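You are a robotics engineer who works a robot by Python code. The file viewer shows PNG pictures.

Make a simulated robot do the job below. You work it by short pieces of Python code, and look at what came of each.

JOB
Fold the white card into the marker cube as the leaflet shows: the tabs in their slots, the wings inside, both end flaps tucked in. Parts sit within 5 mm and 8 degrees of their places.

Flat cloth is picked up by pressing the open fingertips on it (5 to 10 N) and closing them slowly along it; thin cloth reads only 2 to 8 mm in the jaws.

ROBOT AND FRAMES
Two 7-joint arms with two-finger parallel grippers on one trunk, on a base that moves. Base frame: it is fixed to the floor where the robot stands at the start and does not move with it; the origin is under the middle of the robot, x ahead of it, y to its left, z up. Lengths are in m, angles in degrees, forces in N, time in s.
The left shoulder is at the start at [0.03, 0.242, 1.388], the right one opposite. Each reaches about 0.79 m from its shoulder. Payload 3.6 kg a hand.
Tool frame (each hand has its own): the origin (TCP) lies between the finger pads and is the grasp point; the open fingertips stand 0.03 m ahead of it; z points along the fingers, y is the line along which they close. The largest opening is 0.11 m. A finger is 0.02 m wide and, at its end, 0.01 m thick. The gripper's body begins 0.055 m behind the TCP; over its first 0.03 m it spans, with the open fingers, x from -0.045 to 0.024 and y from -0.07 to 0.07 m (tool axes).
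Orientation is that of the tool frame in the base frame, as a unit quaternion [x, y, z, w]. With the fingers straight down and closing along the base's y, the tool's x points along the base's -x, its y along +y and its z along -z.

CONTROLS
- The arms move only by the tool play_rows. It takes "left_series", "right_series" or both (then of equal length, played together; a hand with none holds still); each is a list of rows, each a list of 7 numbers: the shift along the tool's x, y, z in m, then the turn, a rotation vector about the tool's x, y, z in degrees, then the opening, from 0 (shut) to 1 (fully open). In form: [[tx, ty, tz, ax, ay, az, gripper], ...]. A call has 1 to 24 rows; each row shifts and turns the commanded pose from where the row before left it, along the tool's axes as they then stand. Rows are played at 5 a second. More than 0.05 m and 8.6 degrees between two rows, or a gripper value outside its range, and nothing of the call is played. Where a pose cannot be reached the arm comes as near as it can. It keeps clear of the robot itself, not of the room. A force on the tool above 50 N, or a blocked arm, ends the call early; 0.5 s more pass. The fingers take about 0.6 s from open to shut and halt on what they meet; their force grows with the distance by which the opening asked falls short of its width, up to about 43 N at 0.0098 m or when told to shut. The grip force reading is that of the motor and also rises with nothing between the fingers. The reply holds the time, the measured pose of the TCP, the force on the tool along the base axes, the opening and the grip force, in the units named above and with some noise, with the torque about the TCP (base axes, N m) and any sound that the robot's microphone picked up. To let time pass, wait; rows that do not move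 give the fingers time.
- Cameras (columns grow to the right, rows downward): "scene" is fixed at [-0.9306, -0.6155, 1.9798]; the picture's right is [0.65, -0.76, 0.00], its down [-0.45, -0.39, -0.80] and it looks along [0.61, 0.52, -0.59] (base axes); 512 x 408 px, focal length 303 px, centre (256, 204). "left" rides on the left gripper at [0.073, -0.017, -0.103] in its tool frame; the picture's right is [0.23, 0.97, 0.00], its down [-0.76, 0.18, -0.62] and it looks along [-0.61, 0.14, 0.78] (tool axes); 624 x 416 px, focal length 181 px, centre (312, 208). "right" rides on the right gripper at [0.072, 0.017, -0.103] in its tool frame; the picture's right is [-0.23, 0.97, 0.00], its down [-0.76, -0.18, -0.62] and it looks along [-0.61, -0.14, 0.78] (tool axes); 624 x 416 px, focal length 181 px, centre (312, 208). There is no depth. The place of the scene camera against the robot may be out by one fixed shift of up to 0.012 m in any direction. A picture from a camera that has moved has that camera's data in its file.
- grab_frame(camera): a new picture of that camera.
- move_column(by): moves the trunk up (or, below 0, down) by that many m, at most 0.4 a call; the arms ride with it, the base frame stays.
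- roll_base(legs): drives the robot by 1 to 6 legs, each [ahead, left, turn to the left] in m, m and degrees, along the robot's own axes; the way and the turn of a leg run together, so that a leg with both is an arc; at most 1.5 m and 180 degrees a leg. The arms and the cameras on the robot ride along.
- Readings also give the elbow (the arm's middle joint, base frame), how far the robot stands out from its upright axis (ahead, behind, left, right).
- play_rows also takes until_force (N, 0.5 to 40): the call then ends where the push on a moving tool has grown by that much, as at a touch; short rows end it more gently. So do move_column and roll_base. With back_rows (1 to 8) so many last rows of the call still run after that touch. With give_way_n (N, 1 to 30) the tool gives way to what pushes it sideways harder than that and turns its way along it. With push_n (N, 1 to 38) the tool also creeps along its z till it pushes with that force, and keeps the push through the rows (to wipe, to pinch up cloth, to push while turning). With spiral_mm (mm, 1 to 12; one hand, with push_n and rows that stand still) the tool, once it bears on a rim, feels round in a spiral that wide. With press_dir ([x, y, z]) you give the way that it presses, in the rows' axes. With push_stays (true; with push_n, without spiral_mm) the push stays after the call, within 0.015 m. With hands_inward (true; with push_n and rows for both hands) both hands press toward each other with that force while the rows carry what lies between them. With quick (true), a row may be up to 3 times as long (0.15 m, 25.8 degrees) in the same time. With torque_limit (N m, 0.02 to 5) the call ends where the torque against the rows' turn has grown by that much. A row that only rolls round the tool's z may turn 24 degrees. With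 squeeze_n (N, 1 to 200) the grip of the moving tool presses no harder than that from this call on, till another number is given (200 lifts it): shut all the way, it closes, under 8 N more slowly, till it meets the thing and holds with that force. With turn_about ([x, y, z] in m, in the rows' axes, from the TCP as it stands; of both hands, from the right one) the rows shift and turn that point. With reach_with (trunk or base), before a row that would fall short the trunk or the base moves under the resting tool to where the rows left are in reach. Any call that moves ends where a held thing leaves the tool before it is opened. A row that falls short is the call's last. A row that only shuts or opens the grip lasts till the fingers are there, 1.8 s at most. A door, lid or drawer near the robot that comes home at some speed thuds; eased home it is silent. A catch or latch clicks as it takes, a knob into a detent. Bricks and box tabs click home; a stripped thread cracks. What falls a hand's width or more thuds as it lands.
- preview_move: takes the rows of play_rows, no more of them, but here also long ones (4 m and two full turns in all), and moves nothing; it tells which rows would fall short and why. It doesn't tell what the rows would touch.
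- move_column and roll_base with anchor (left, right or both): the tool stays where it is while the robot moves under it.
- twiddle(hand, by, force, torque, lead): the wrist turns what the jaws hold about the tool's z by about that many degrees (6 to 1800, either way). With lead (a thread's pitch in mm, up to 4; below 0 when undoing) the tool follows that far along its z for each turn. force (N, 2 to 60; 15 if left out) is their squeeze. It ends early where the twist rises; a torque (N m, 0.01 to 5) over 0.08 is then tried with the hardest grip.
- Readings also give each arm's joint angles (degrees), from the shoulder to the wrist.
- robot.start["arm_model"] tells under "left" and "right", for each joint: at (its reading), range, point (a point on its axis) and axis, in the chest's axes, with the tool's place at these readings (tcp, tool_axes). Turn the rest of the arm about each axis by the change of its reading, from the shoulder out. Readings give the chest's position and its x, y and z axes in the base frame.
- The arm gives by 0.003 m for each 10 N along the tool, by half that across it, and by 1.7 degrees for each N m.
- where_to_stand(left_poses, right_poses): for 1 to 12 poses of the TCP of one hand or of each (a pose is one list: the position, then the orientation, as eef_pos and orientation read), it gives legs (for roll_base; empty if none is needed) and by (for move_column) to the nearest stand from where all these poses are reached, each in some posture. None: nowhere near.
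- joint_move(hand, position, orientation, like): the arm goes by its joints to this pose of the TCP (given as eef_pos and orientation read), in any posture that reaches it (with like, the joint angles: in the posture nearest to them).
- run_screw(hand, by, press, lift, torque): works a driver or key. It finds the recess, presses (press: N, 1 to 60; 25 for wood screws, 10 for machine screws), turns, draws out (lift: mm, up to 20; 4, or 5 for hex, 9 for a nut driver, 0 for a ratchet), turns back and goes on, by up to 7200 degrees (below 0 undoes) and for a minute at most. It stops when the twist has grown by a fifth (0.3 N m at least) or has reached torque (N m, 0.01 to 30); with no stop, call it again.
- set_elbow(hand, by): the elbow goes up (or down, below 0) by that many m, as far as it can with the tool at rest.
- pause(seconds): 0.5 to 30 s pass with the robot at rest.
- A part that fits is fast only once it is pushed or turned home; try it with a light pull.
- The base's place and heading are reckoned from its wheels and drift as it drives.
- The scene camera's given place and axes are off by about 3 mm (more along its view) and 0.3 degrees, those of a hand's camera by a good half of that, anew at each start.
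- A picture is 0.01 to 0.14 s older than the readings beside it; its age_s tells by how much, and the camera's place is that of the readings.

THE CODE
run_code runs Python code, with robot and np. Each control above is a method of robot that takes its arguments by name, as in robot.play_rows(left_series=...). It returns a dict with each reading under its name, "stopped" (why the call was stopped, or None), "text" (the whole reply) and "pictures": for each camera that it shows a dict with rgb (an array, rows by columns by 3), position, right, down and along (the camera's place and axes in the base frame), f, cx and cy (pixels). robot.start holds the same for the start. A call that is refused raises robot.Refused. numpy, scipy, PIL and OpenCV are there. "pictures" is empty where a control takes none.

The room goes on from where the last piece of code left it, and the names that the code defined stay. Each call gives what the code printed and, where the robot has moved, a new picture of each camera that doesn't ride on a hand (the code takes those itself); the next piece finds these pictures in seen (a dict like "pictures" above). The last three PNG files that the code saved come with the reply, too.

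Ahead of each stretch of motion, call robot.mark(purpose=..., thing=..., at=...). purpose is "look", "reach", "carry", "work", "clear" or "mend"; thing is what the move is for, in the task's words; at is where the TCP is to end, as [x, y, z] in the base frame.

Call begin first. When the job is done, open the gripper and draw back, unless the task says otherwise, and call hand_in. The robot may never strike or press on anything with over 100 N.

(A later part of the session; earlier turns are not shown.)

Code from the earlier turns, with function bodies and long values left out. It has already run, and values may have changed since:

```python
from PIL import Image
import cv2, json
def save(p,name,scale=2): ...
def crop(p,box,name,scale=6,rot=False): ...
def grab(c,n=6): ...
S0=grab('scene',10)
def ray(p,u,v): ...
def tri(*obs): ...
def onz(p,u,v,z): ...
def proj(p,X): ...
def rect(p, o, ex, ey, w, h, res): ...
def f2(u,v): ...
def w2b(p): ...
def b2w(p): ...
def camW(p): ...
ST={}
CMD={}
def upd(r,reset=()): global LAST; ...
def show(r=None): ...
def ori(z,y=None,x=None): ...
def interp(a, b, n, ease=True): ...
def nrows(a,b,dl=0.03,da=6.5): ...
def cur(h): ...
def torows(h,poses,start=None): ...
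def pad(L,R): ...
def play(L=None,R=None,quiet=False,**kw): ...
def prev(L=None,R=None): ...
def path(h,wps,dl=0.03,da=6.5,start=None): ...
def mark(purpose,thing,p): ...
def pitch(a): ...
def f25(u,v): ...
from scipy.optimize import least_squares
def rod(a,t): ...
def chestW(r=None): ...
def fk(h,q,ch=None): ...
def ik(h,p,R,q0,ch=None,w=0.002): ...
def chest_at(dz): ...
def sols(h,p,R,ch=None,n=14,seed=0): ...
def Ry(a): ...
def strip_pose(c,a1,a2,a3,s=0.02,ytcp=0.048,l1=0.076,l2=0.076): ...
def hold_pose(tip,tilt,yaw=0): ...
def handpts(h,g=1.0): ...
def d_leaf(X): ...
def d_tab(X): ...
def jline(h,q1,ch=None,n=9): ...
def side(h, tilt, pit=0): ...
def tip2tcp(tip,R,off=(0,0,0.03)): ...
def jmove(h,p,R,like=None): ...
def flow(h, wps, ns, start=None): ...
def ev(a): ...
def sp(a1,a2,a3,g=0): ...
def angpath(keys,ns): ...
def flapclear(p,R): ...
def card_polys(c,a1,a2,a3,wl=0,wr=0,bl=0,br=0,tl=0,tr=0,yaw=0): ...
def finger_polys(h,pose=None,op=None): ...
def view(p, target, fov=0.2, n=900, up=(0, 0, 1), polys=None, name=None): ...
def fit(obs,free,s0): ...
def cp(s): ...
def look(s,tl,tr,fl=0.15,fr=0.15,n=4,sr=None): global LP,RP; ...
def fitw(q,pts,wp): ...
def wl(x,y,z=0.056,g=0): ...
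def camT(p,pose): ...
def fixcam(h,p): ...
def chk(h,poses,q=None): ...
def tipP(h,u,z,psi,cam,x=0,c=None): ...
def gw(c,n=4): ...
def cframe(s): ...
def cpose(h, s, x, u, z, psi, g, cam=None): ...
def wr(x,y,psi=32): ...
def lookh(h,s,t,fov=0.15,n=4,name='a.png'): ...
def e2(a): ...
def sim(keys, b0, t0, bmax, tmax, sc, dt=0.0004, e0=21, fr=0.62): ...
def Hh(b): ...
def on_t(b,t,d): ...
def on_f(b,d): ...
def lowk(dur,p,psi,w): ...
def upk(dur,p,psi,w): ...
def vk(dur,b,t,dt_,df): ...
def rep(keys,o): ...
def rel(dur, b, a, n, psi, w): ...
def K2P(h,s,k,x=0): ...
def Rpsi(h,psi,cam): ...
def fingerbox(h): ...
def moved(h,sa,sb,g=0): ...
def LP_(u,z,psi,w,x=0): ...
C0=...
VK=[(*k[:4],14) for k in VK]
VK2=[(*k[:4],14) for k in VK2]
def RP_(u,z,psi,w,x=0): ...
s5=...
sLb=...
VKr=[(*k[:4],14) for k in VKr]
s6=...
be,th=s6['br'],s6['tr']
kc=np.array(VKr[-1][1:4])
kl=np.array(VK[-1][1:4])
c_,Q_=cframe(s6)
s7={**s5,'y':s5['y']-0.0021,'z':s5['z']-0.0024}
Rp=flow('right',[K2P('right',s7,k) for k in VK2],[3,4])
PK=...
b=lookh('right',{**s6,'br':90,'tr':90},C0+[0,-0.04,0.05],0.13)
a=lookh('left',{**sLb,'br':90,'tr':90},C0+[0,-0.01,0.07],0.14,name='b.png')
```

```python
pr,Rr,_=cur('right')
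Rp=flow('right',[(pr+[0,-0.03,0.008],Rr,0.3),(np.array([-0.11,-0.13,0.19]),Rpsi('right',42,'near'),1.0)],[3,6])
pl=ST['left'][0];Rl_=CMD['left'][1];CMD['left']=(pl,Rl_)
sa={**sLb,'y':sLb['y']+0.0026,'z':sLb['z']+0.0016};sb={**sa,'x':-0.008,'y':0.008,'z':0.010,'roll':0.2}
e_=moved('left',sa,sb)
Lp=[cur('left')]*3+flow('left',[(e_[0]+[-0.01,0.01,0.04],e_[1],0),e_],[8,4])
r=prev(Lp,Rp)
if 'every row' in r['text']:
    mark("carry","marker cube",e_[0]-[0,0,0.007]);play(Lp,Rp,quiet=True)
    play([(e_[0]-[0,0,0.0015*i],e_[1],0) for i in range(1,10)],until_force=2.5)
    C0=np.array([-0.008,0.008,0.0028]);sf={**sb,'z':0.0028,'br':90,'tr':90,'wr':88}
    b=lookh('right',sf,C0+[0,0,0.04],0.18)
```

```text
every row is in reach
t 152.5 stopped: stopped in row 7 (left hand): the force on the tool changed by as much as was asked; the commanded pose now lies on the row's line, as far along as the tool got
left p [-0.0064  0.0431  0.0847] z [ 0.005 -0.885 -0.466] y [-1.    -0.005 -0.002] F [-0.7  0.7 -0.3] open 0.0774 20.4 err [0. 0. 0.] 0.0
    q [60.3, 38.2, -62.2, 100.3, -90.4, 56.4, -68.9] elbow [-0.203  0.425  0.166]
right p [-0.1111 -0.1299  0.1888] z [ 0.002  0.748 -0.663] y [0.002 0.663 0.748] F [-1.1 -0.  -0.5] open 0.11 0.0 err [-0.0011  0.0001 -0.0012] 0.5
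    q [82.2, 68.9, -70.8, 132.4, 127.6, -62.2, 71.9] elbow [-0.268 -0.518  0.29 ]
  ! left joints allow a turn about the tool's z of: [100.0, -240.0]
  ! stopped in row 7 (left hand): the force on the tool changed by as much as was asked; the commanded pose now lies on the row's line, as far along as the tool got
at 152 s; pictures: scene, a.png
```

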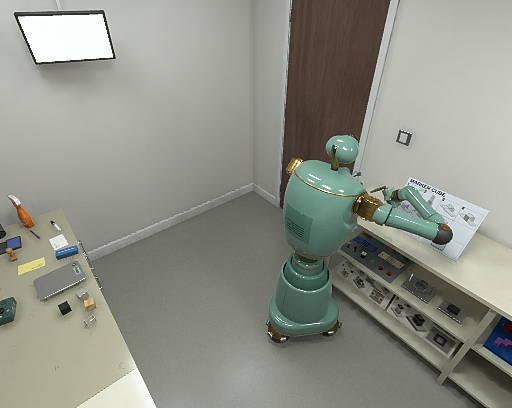

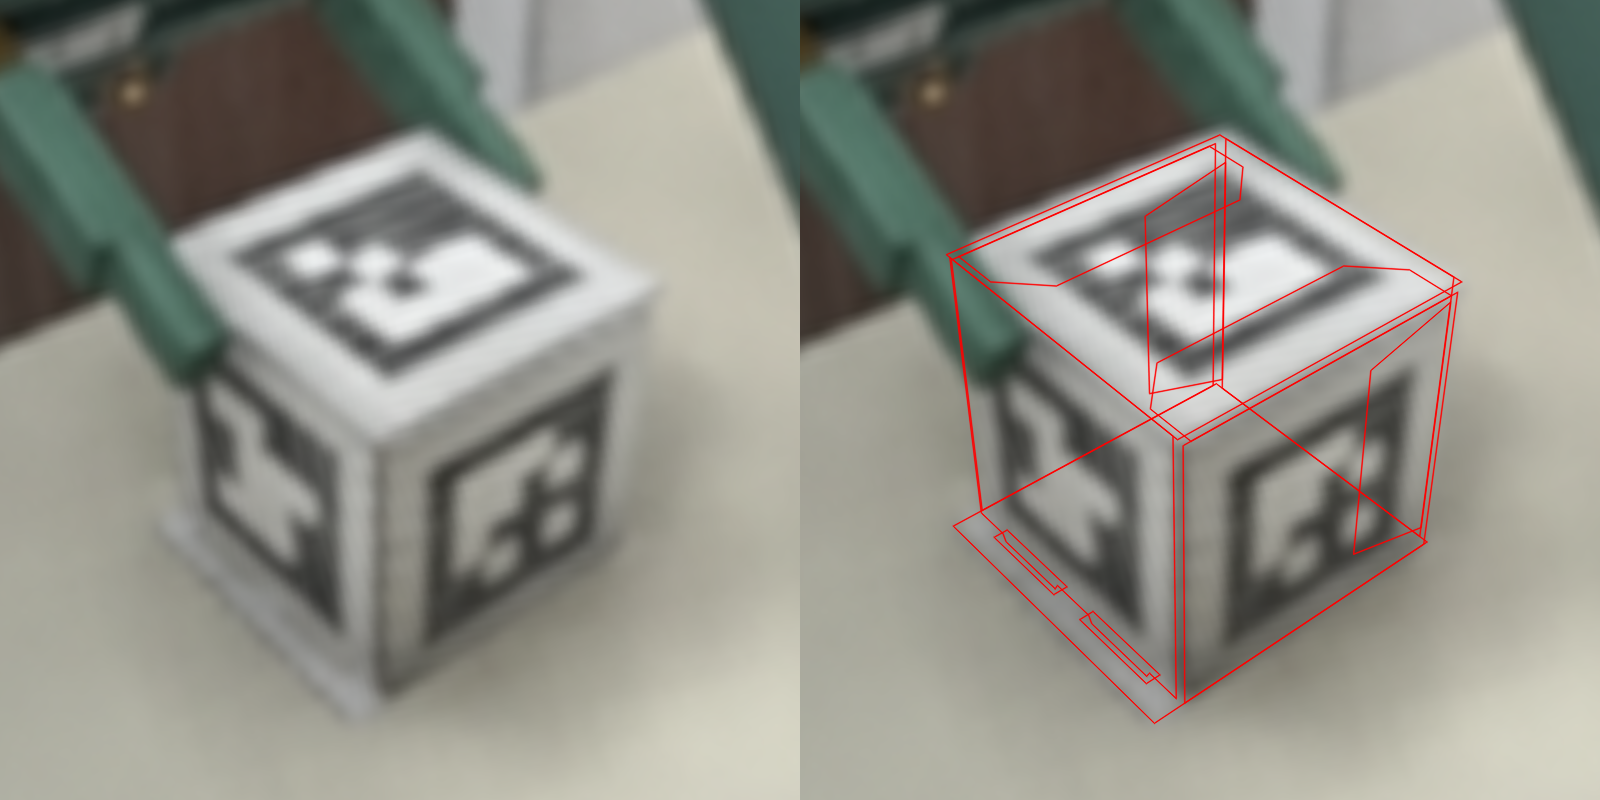

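```python
p,R,_=cur('left');zz=R.apply([0,0,1])
Lp=[(p,R,1.0)]+flow('left',[(p-zz*0.04,R,1.0),(p-zz*0.11+[0,0,0.01],R,1.0)],[3,4],start=(p,R,1.0))
mark("clear","marker cube",Lp[-1][0]);play(Lp)
a1_=lookh('left',sf,C0+[0,0,0.04],0.14);b1_=lookh('right',sf,C0+[0,0,0.04],0.15,name='b.png')
r=robot.pause(seconds=6);upd(r);print([l for l in r['text'].split('\n') if 'heard' in l])
a2_=lookh('left',sf,C0+[0,0,0.04],0.14);b2_=lookh('right',sf,C0+[0,0,0.04],0.15,name='b.png')
Image.fromarray(np.hstack([a1_['rgb'],a2_['rgb']])).save('a.png');Image.fromarray(np.hstack([b1_['rgb'],b2_['rgb']])).save('b.png')
S1=grab('scene',4)
Image.fromarray(np.hstack([cv2.resize(x['rgb'][150:290,330:512].astype(np.uint8),None,fx=4,fy=4,interpolation=cv2.INTER_CUBIC) for x in (S0,S1)])).save('c.png')
```

```text
t 155.0 stopped: None
left p [-0.0095  0.1407  0.144 ] z [ 0.007 -0.884 -0.468] y [-1.    -0.007 -0.002] F [-0.1  0.6 -0.4] open 0.1101 0.1 err [-0.0026  0.0003 -0.002 ] 0.2
    q [61.8, 52.7, -54.7, 105.0, -80.2, 66.8, -77.5] elbow [-0.24   0.483  0.209]
right p [-0.111  -0.13    0.1887] z [ 0.002  0.748 -0.663] y [0.002 0.663 0.748] F [-0.1 -0.4  1.1] open 0.11 0.0 err [-0.001   0.     -0.0013] 0.5
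    q [82.2, 68.9, -70.8, 132.4, 127.6, -62.2, 71.9] elbow [-0.268 -0.518  0.29 ]
  ! left joints allow a turn about the tool's z of: [90.0, -300.0]
[]
at 161 s; pictures: scene, a.png, b.png, c.png
```

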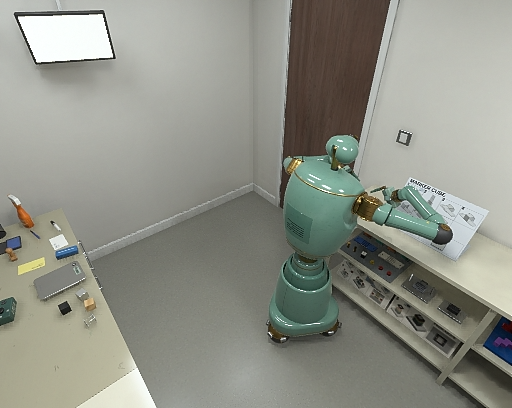

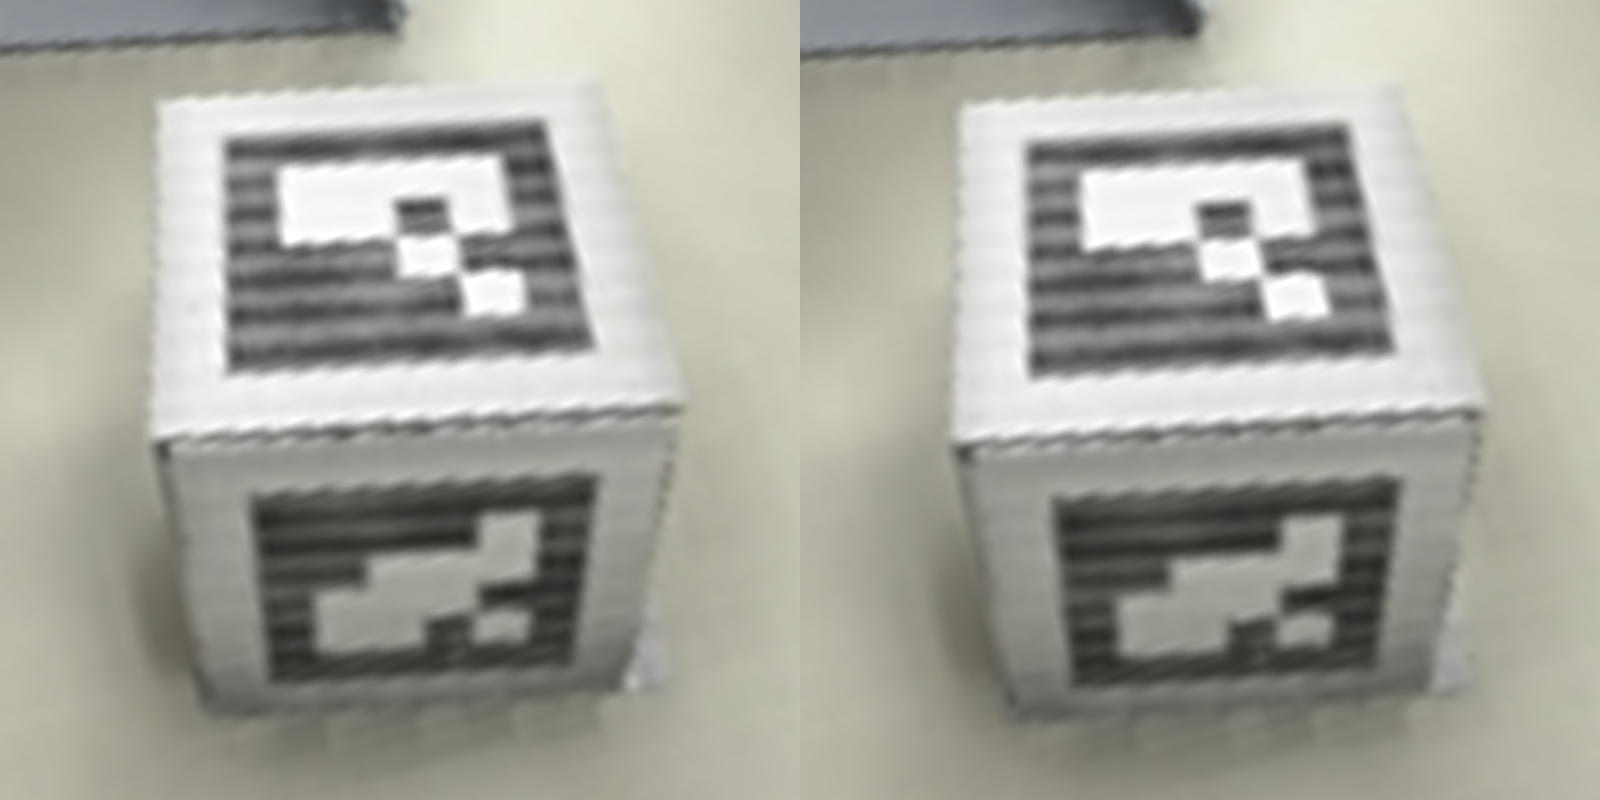

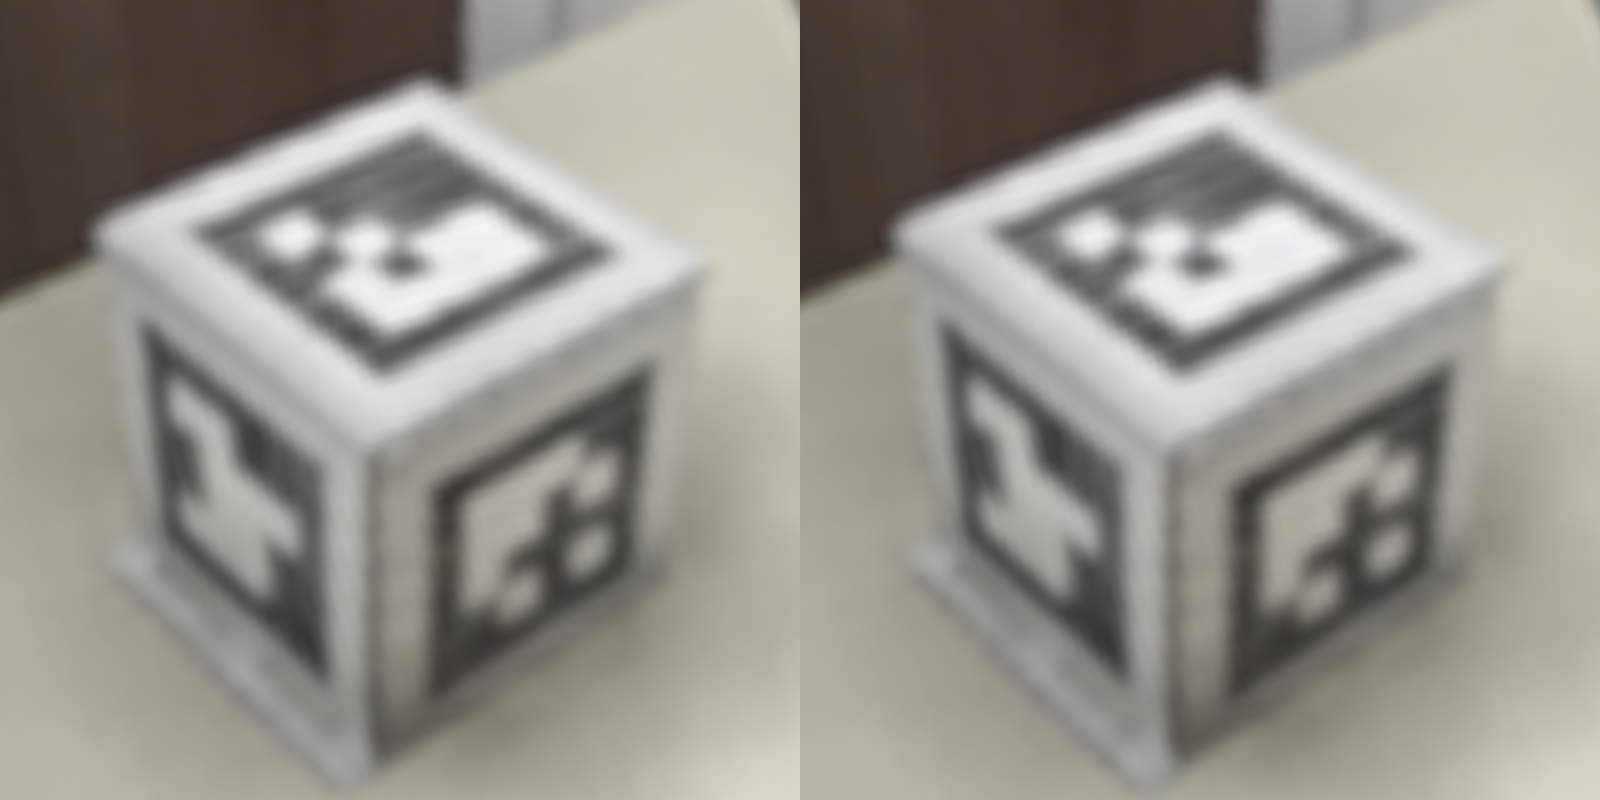

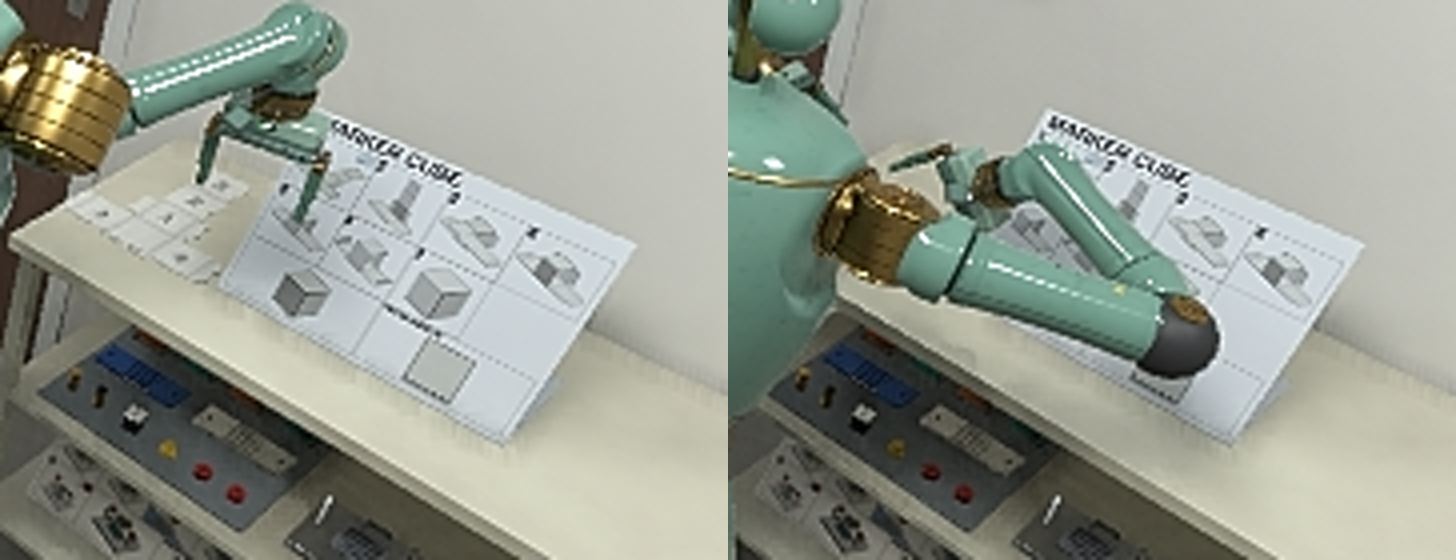

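```python
def fit_sq(obs,free):
    sc=np.array([0.001 if k in 'xyz' else 1 for k in free])
    def mk(v): return {**sf,**{k:sf[k]+d for k,d in zip(free,v[:-1]*sc)},'a1':90+v[-1],'a2':90-v[-1],'a3':90+v[-1]}
    o=least_squares(lambda v:np.concatenate([proj(q,cp(mk(v))[k][i])-[u,w] for q,k,i,u,w in obs]),np.zeros(len(free)+1))
    s=mk(o.x);print({k:round(float(s[k]),4) for k in free+['a1']},o.fun.round(0))
fit_sq([(a2_,*o) for o in [('2',0,153,445),('2',1,683,410),('2',2,598,87),('2',3,162,105),('base',0,207,716),('base',1,675,686),('f1',3,628,690),('f1',1,170,457),('f1',2,672,424)]],['x','y','z','yaw','bl'])
fit_sq([(b2_,*o) for o in [('2',0,425,78),('2',1,93,230),('2',2,368,450),('2',3,712,262),('base',2,350,790),('base',1,108,562),('base',3,667,572),('f-1',2,380,462)]],['x','y','z','yaw','br'])
```

```text
{'x': -0.0089, 'y': 0.0055, 'z': 0.0007, 'yaw': -0.2309, 'bl': 89.4461, 'a1': 89.4089} [ 2. -3. -2.  0. -1. -2.  1.  2.  0.  4. -4.  1. -3.  0. -0. -2.  6.  0.]
{'x': -0.0083, 'y': 0.0078, 'z': 0.0023, 'yaw': -0.1313, 'br': 89.6644, 'a1': 90.1086} [-4.  7.  1. -0.  4.  2.  1. -1. -5.  1. -5. -7.  4.  0.  2. -2.]
at 161 s; pictures: none, as the robot has not moved
```

Request:
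hand_in()

```text
Handed in.
```

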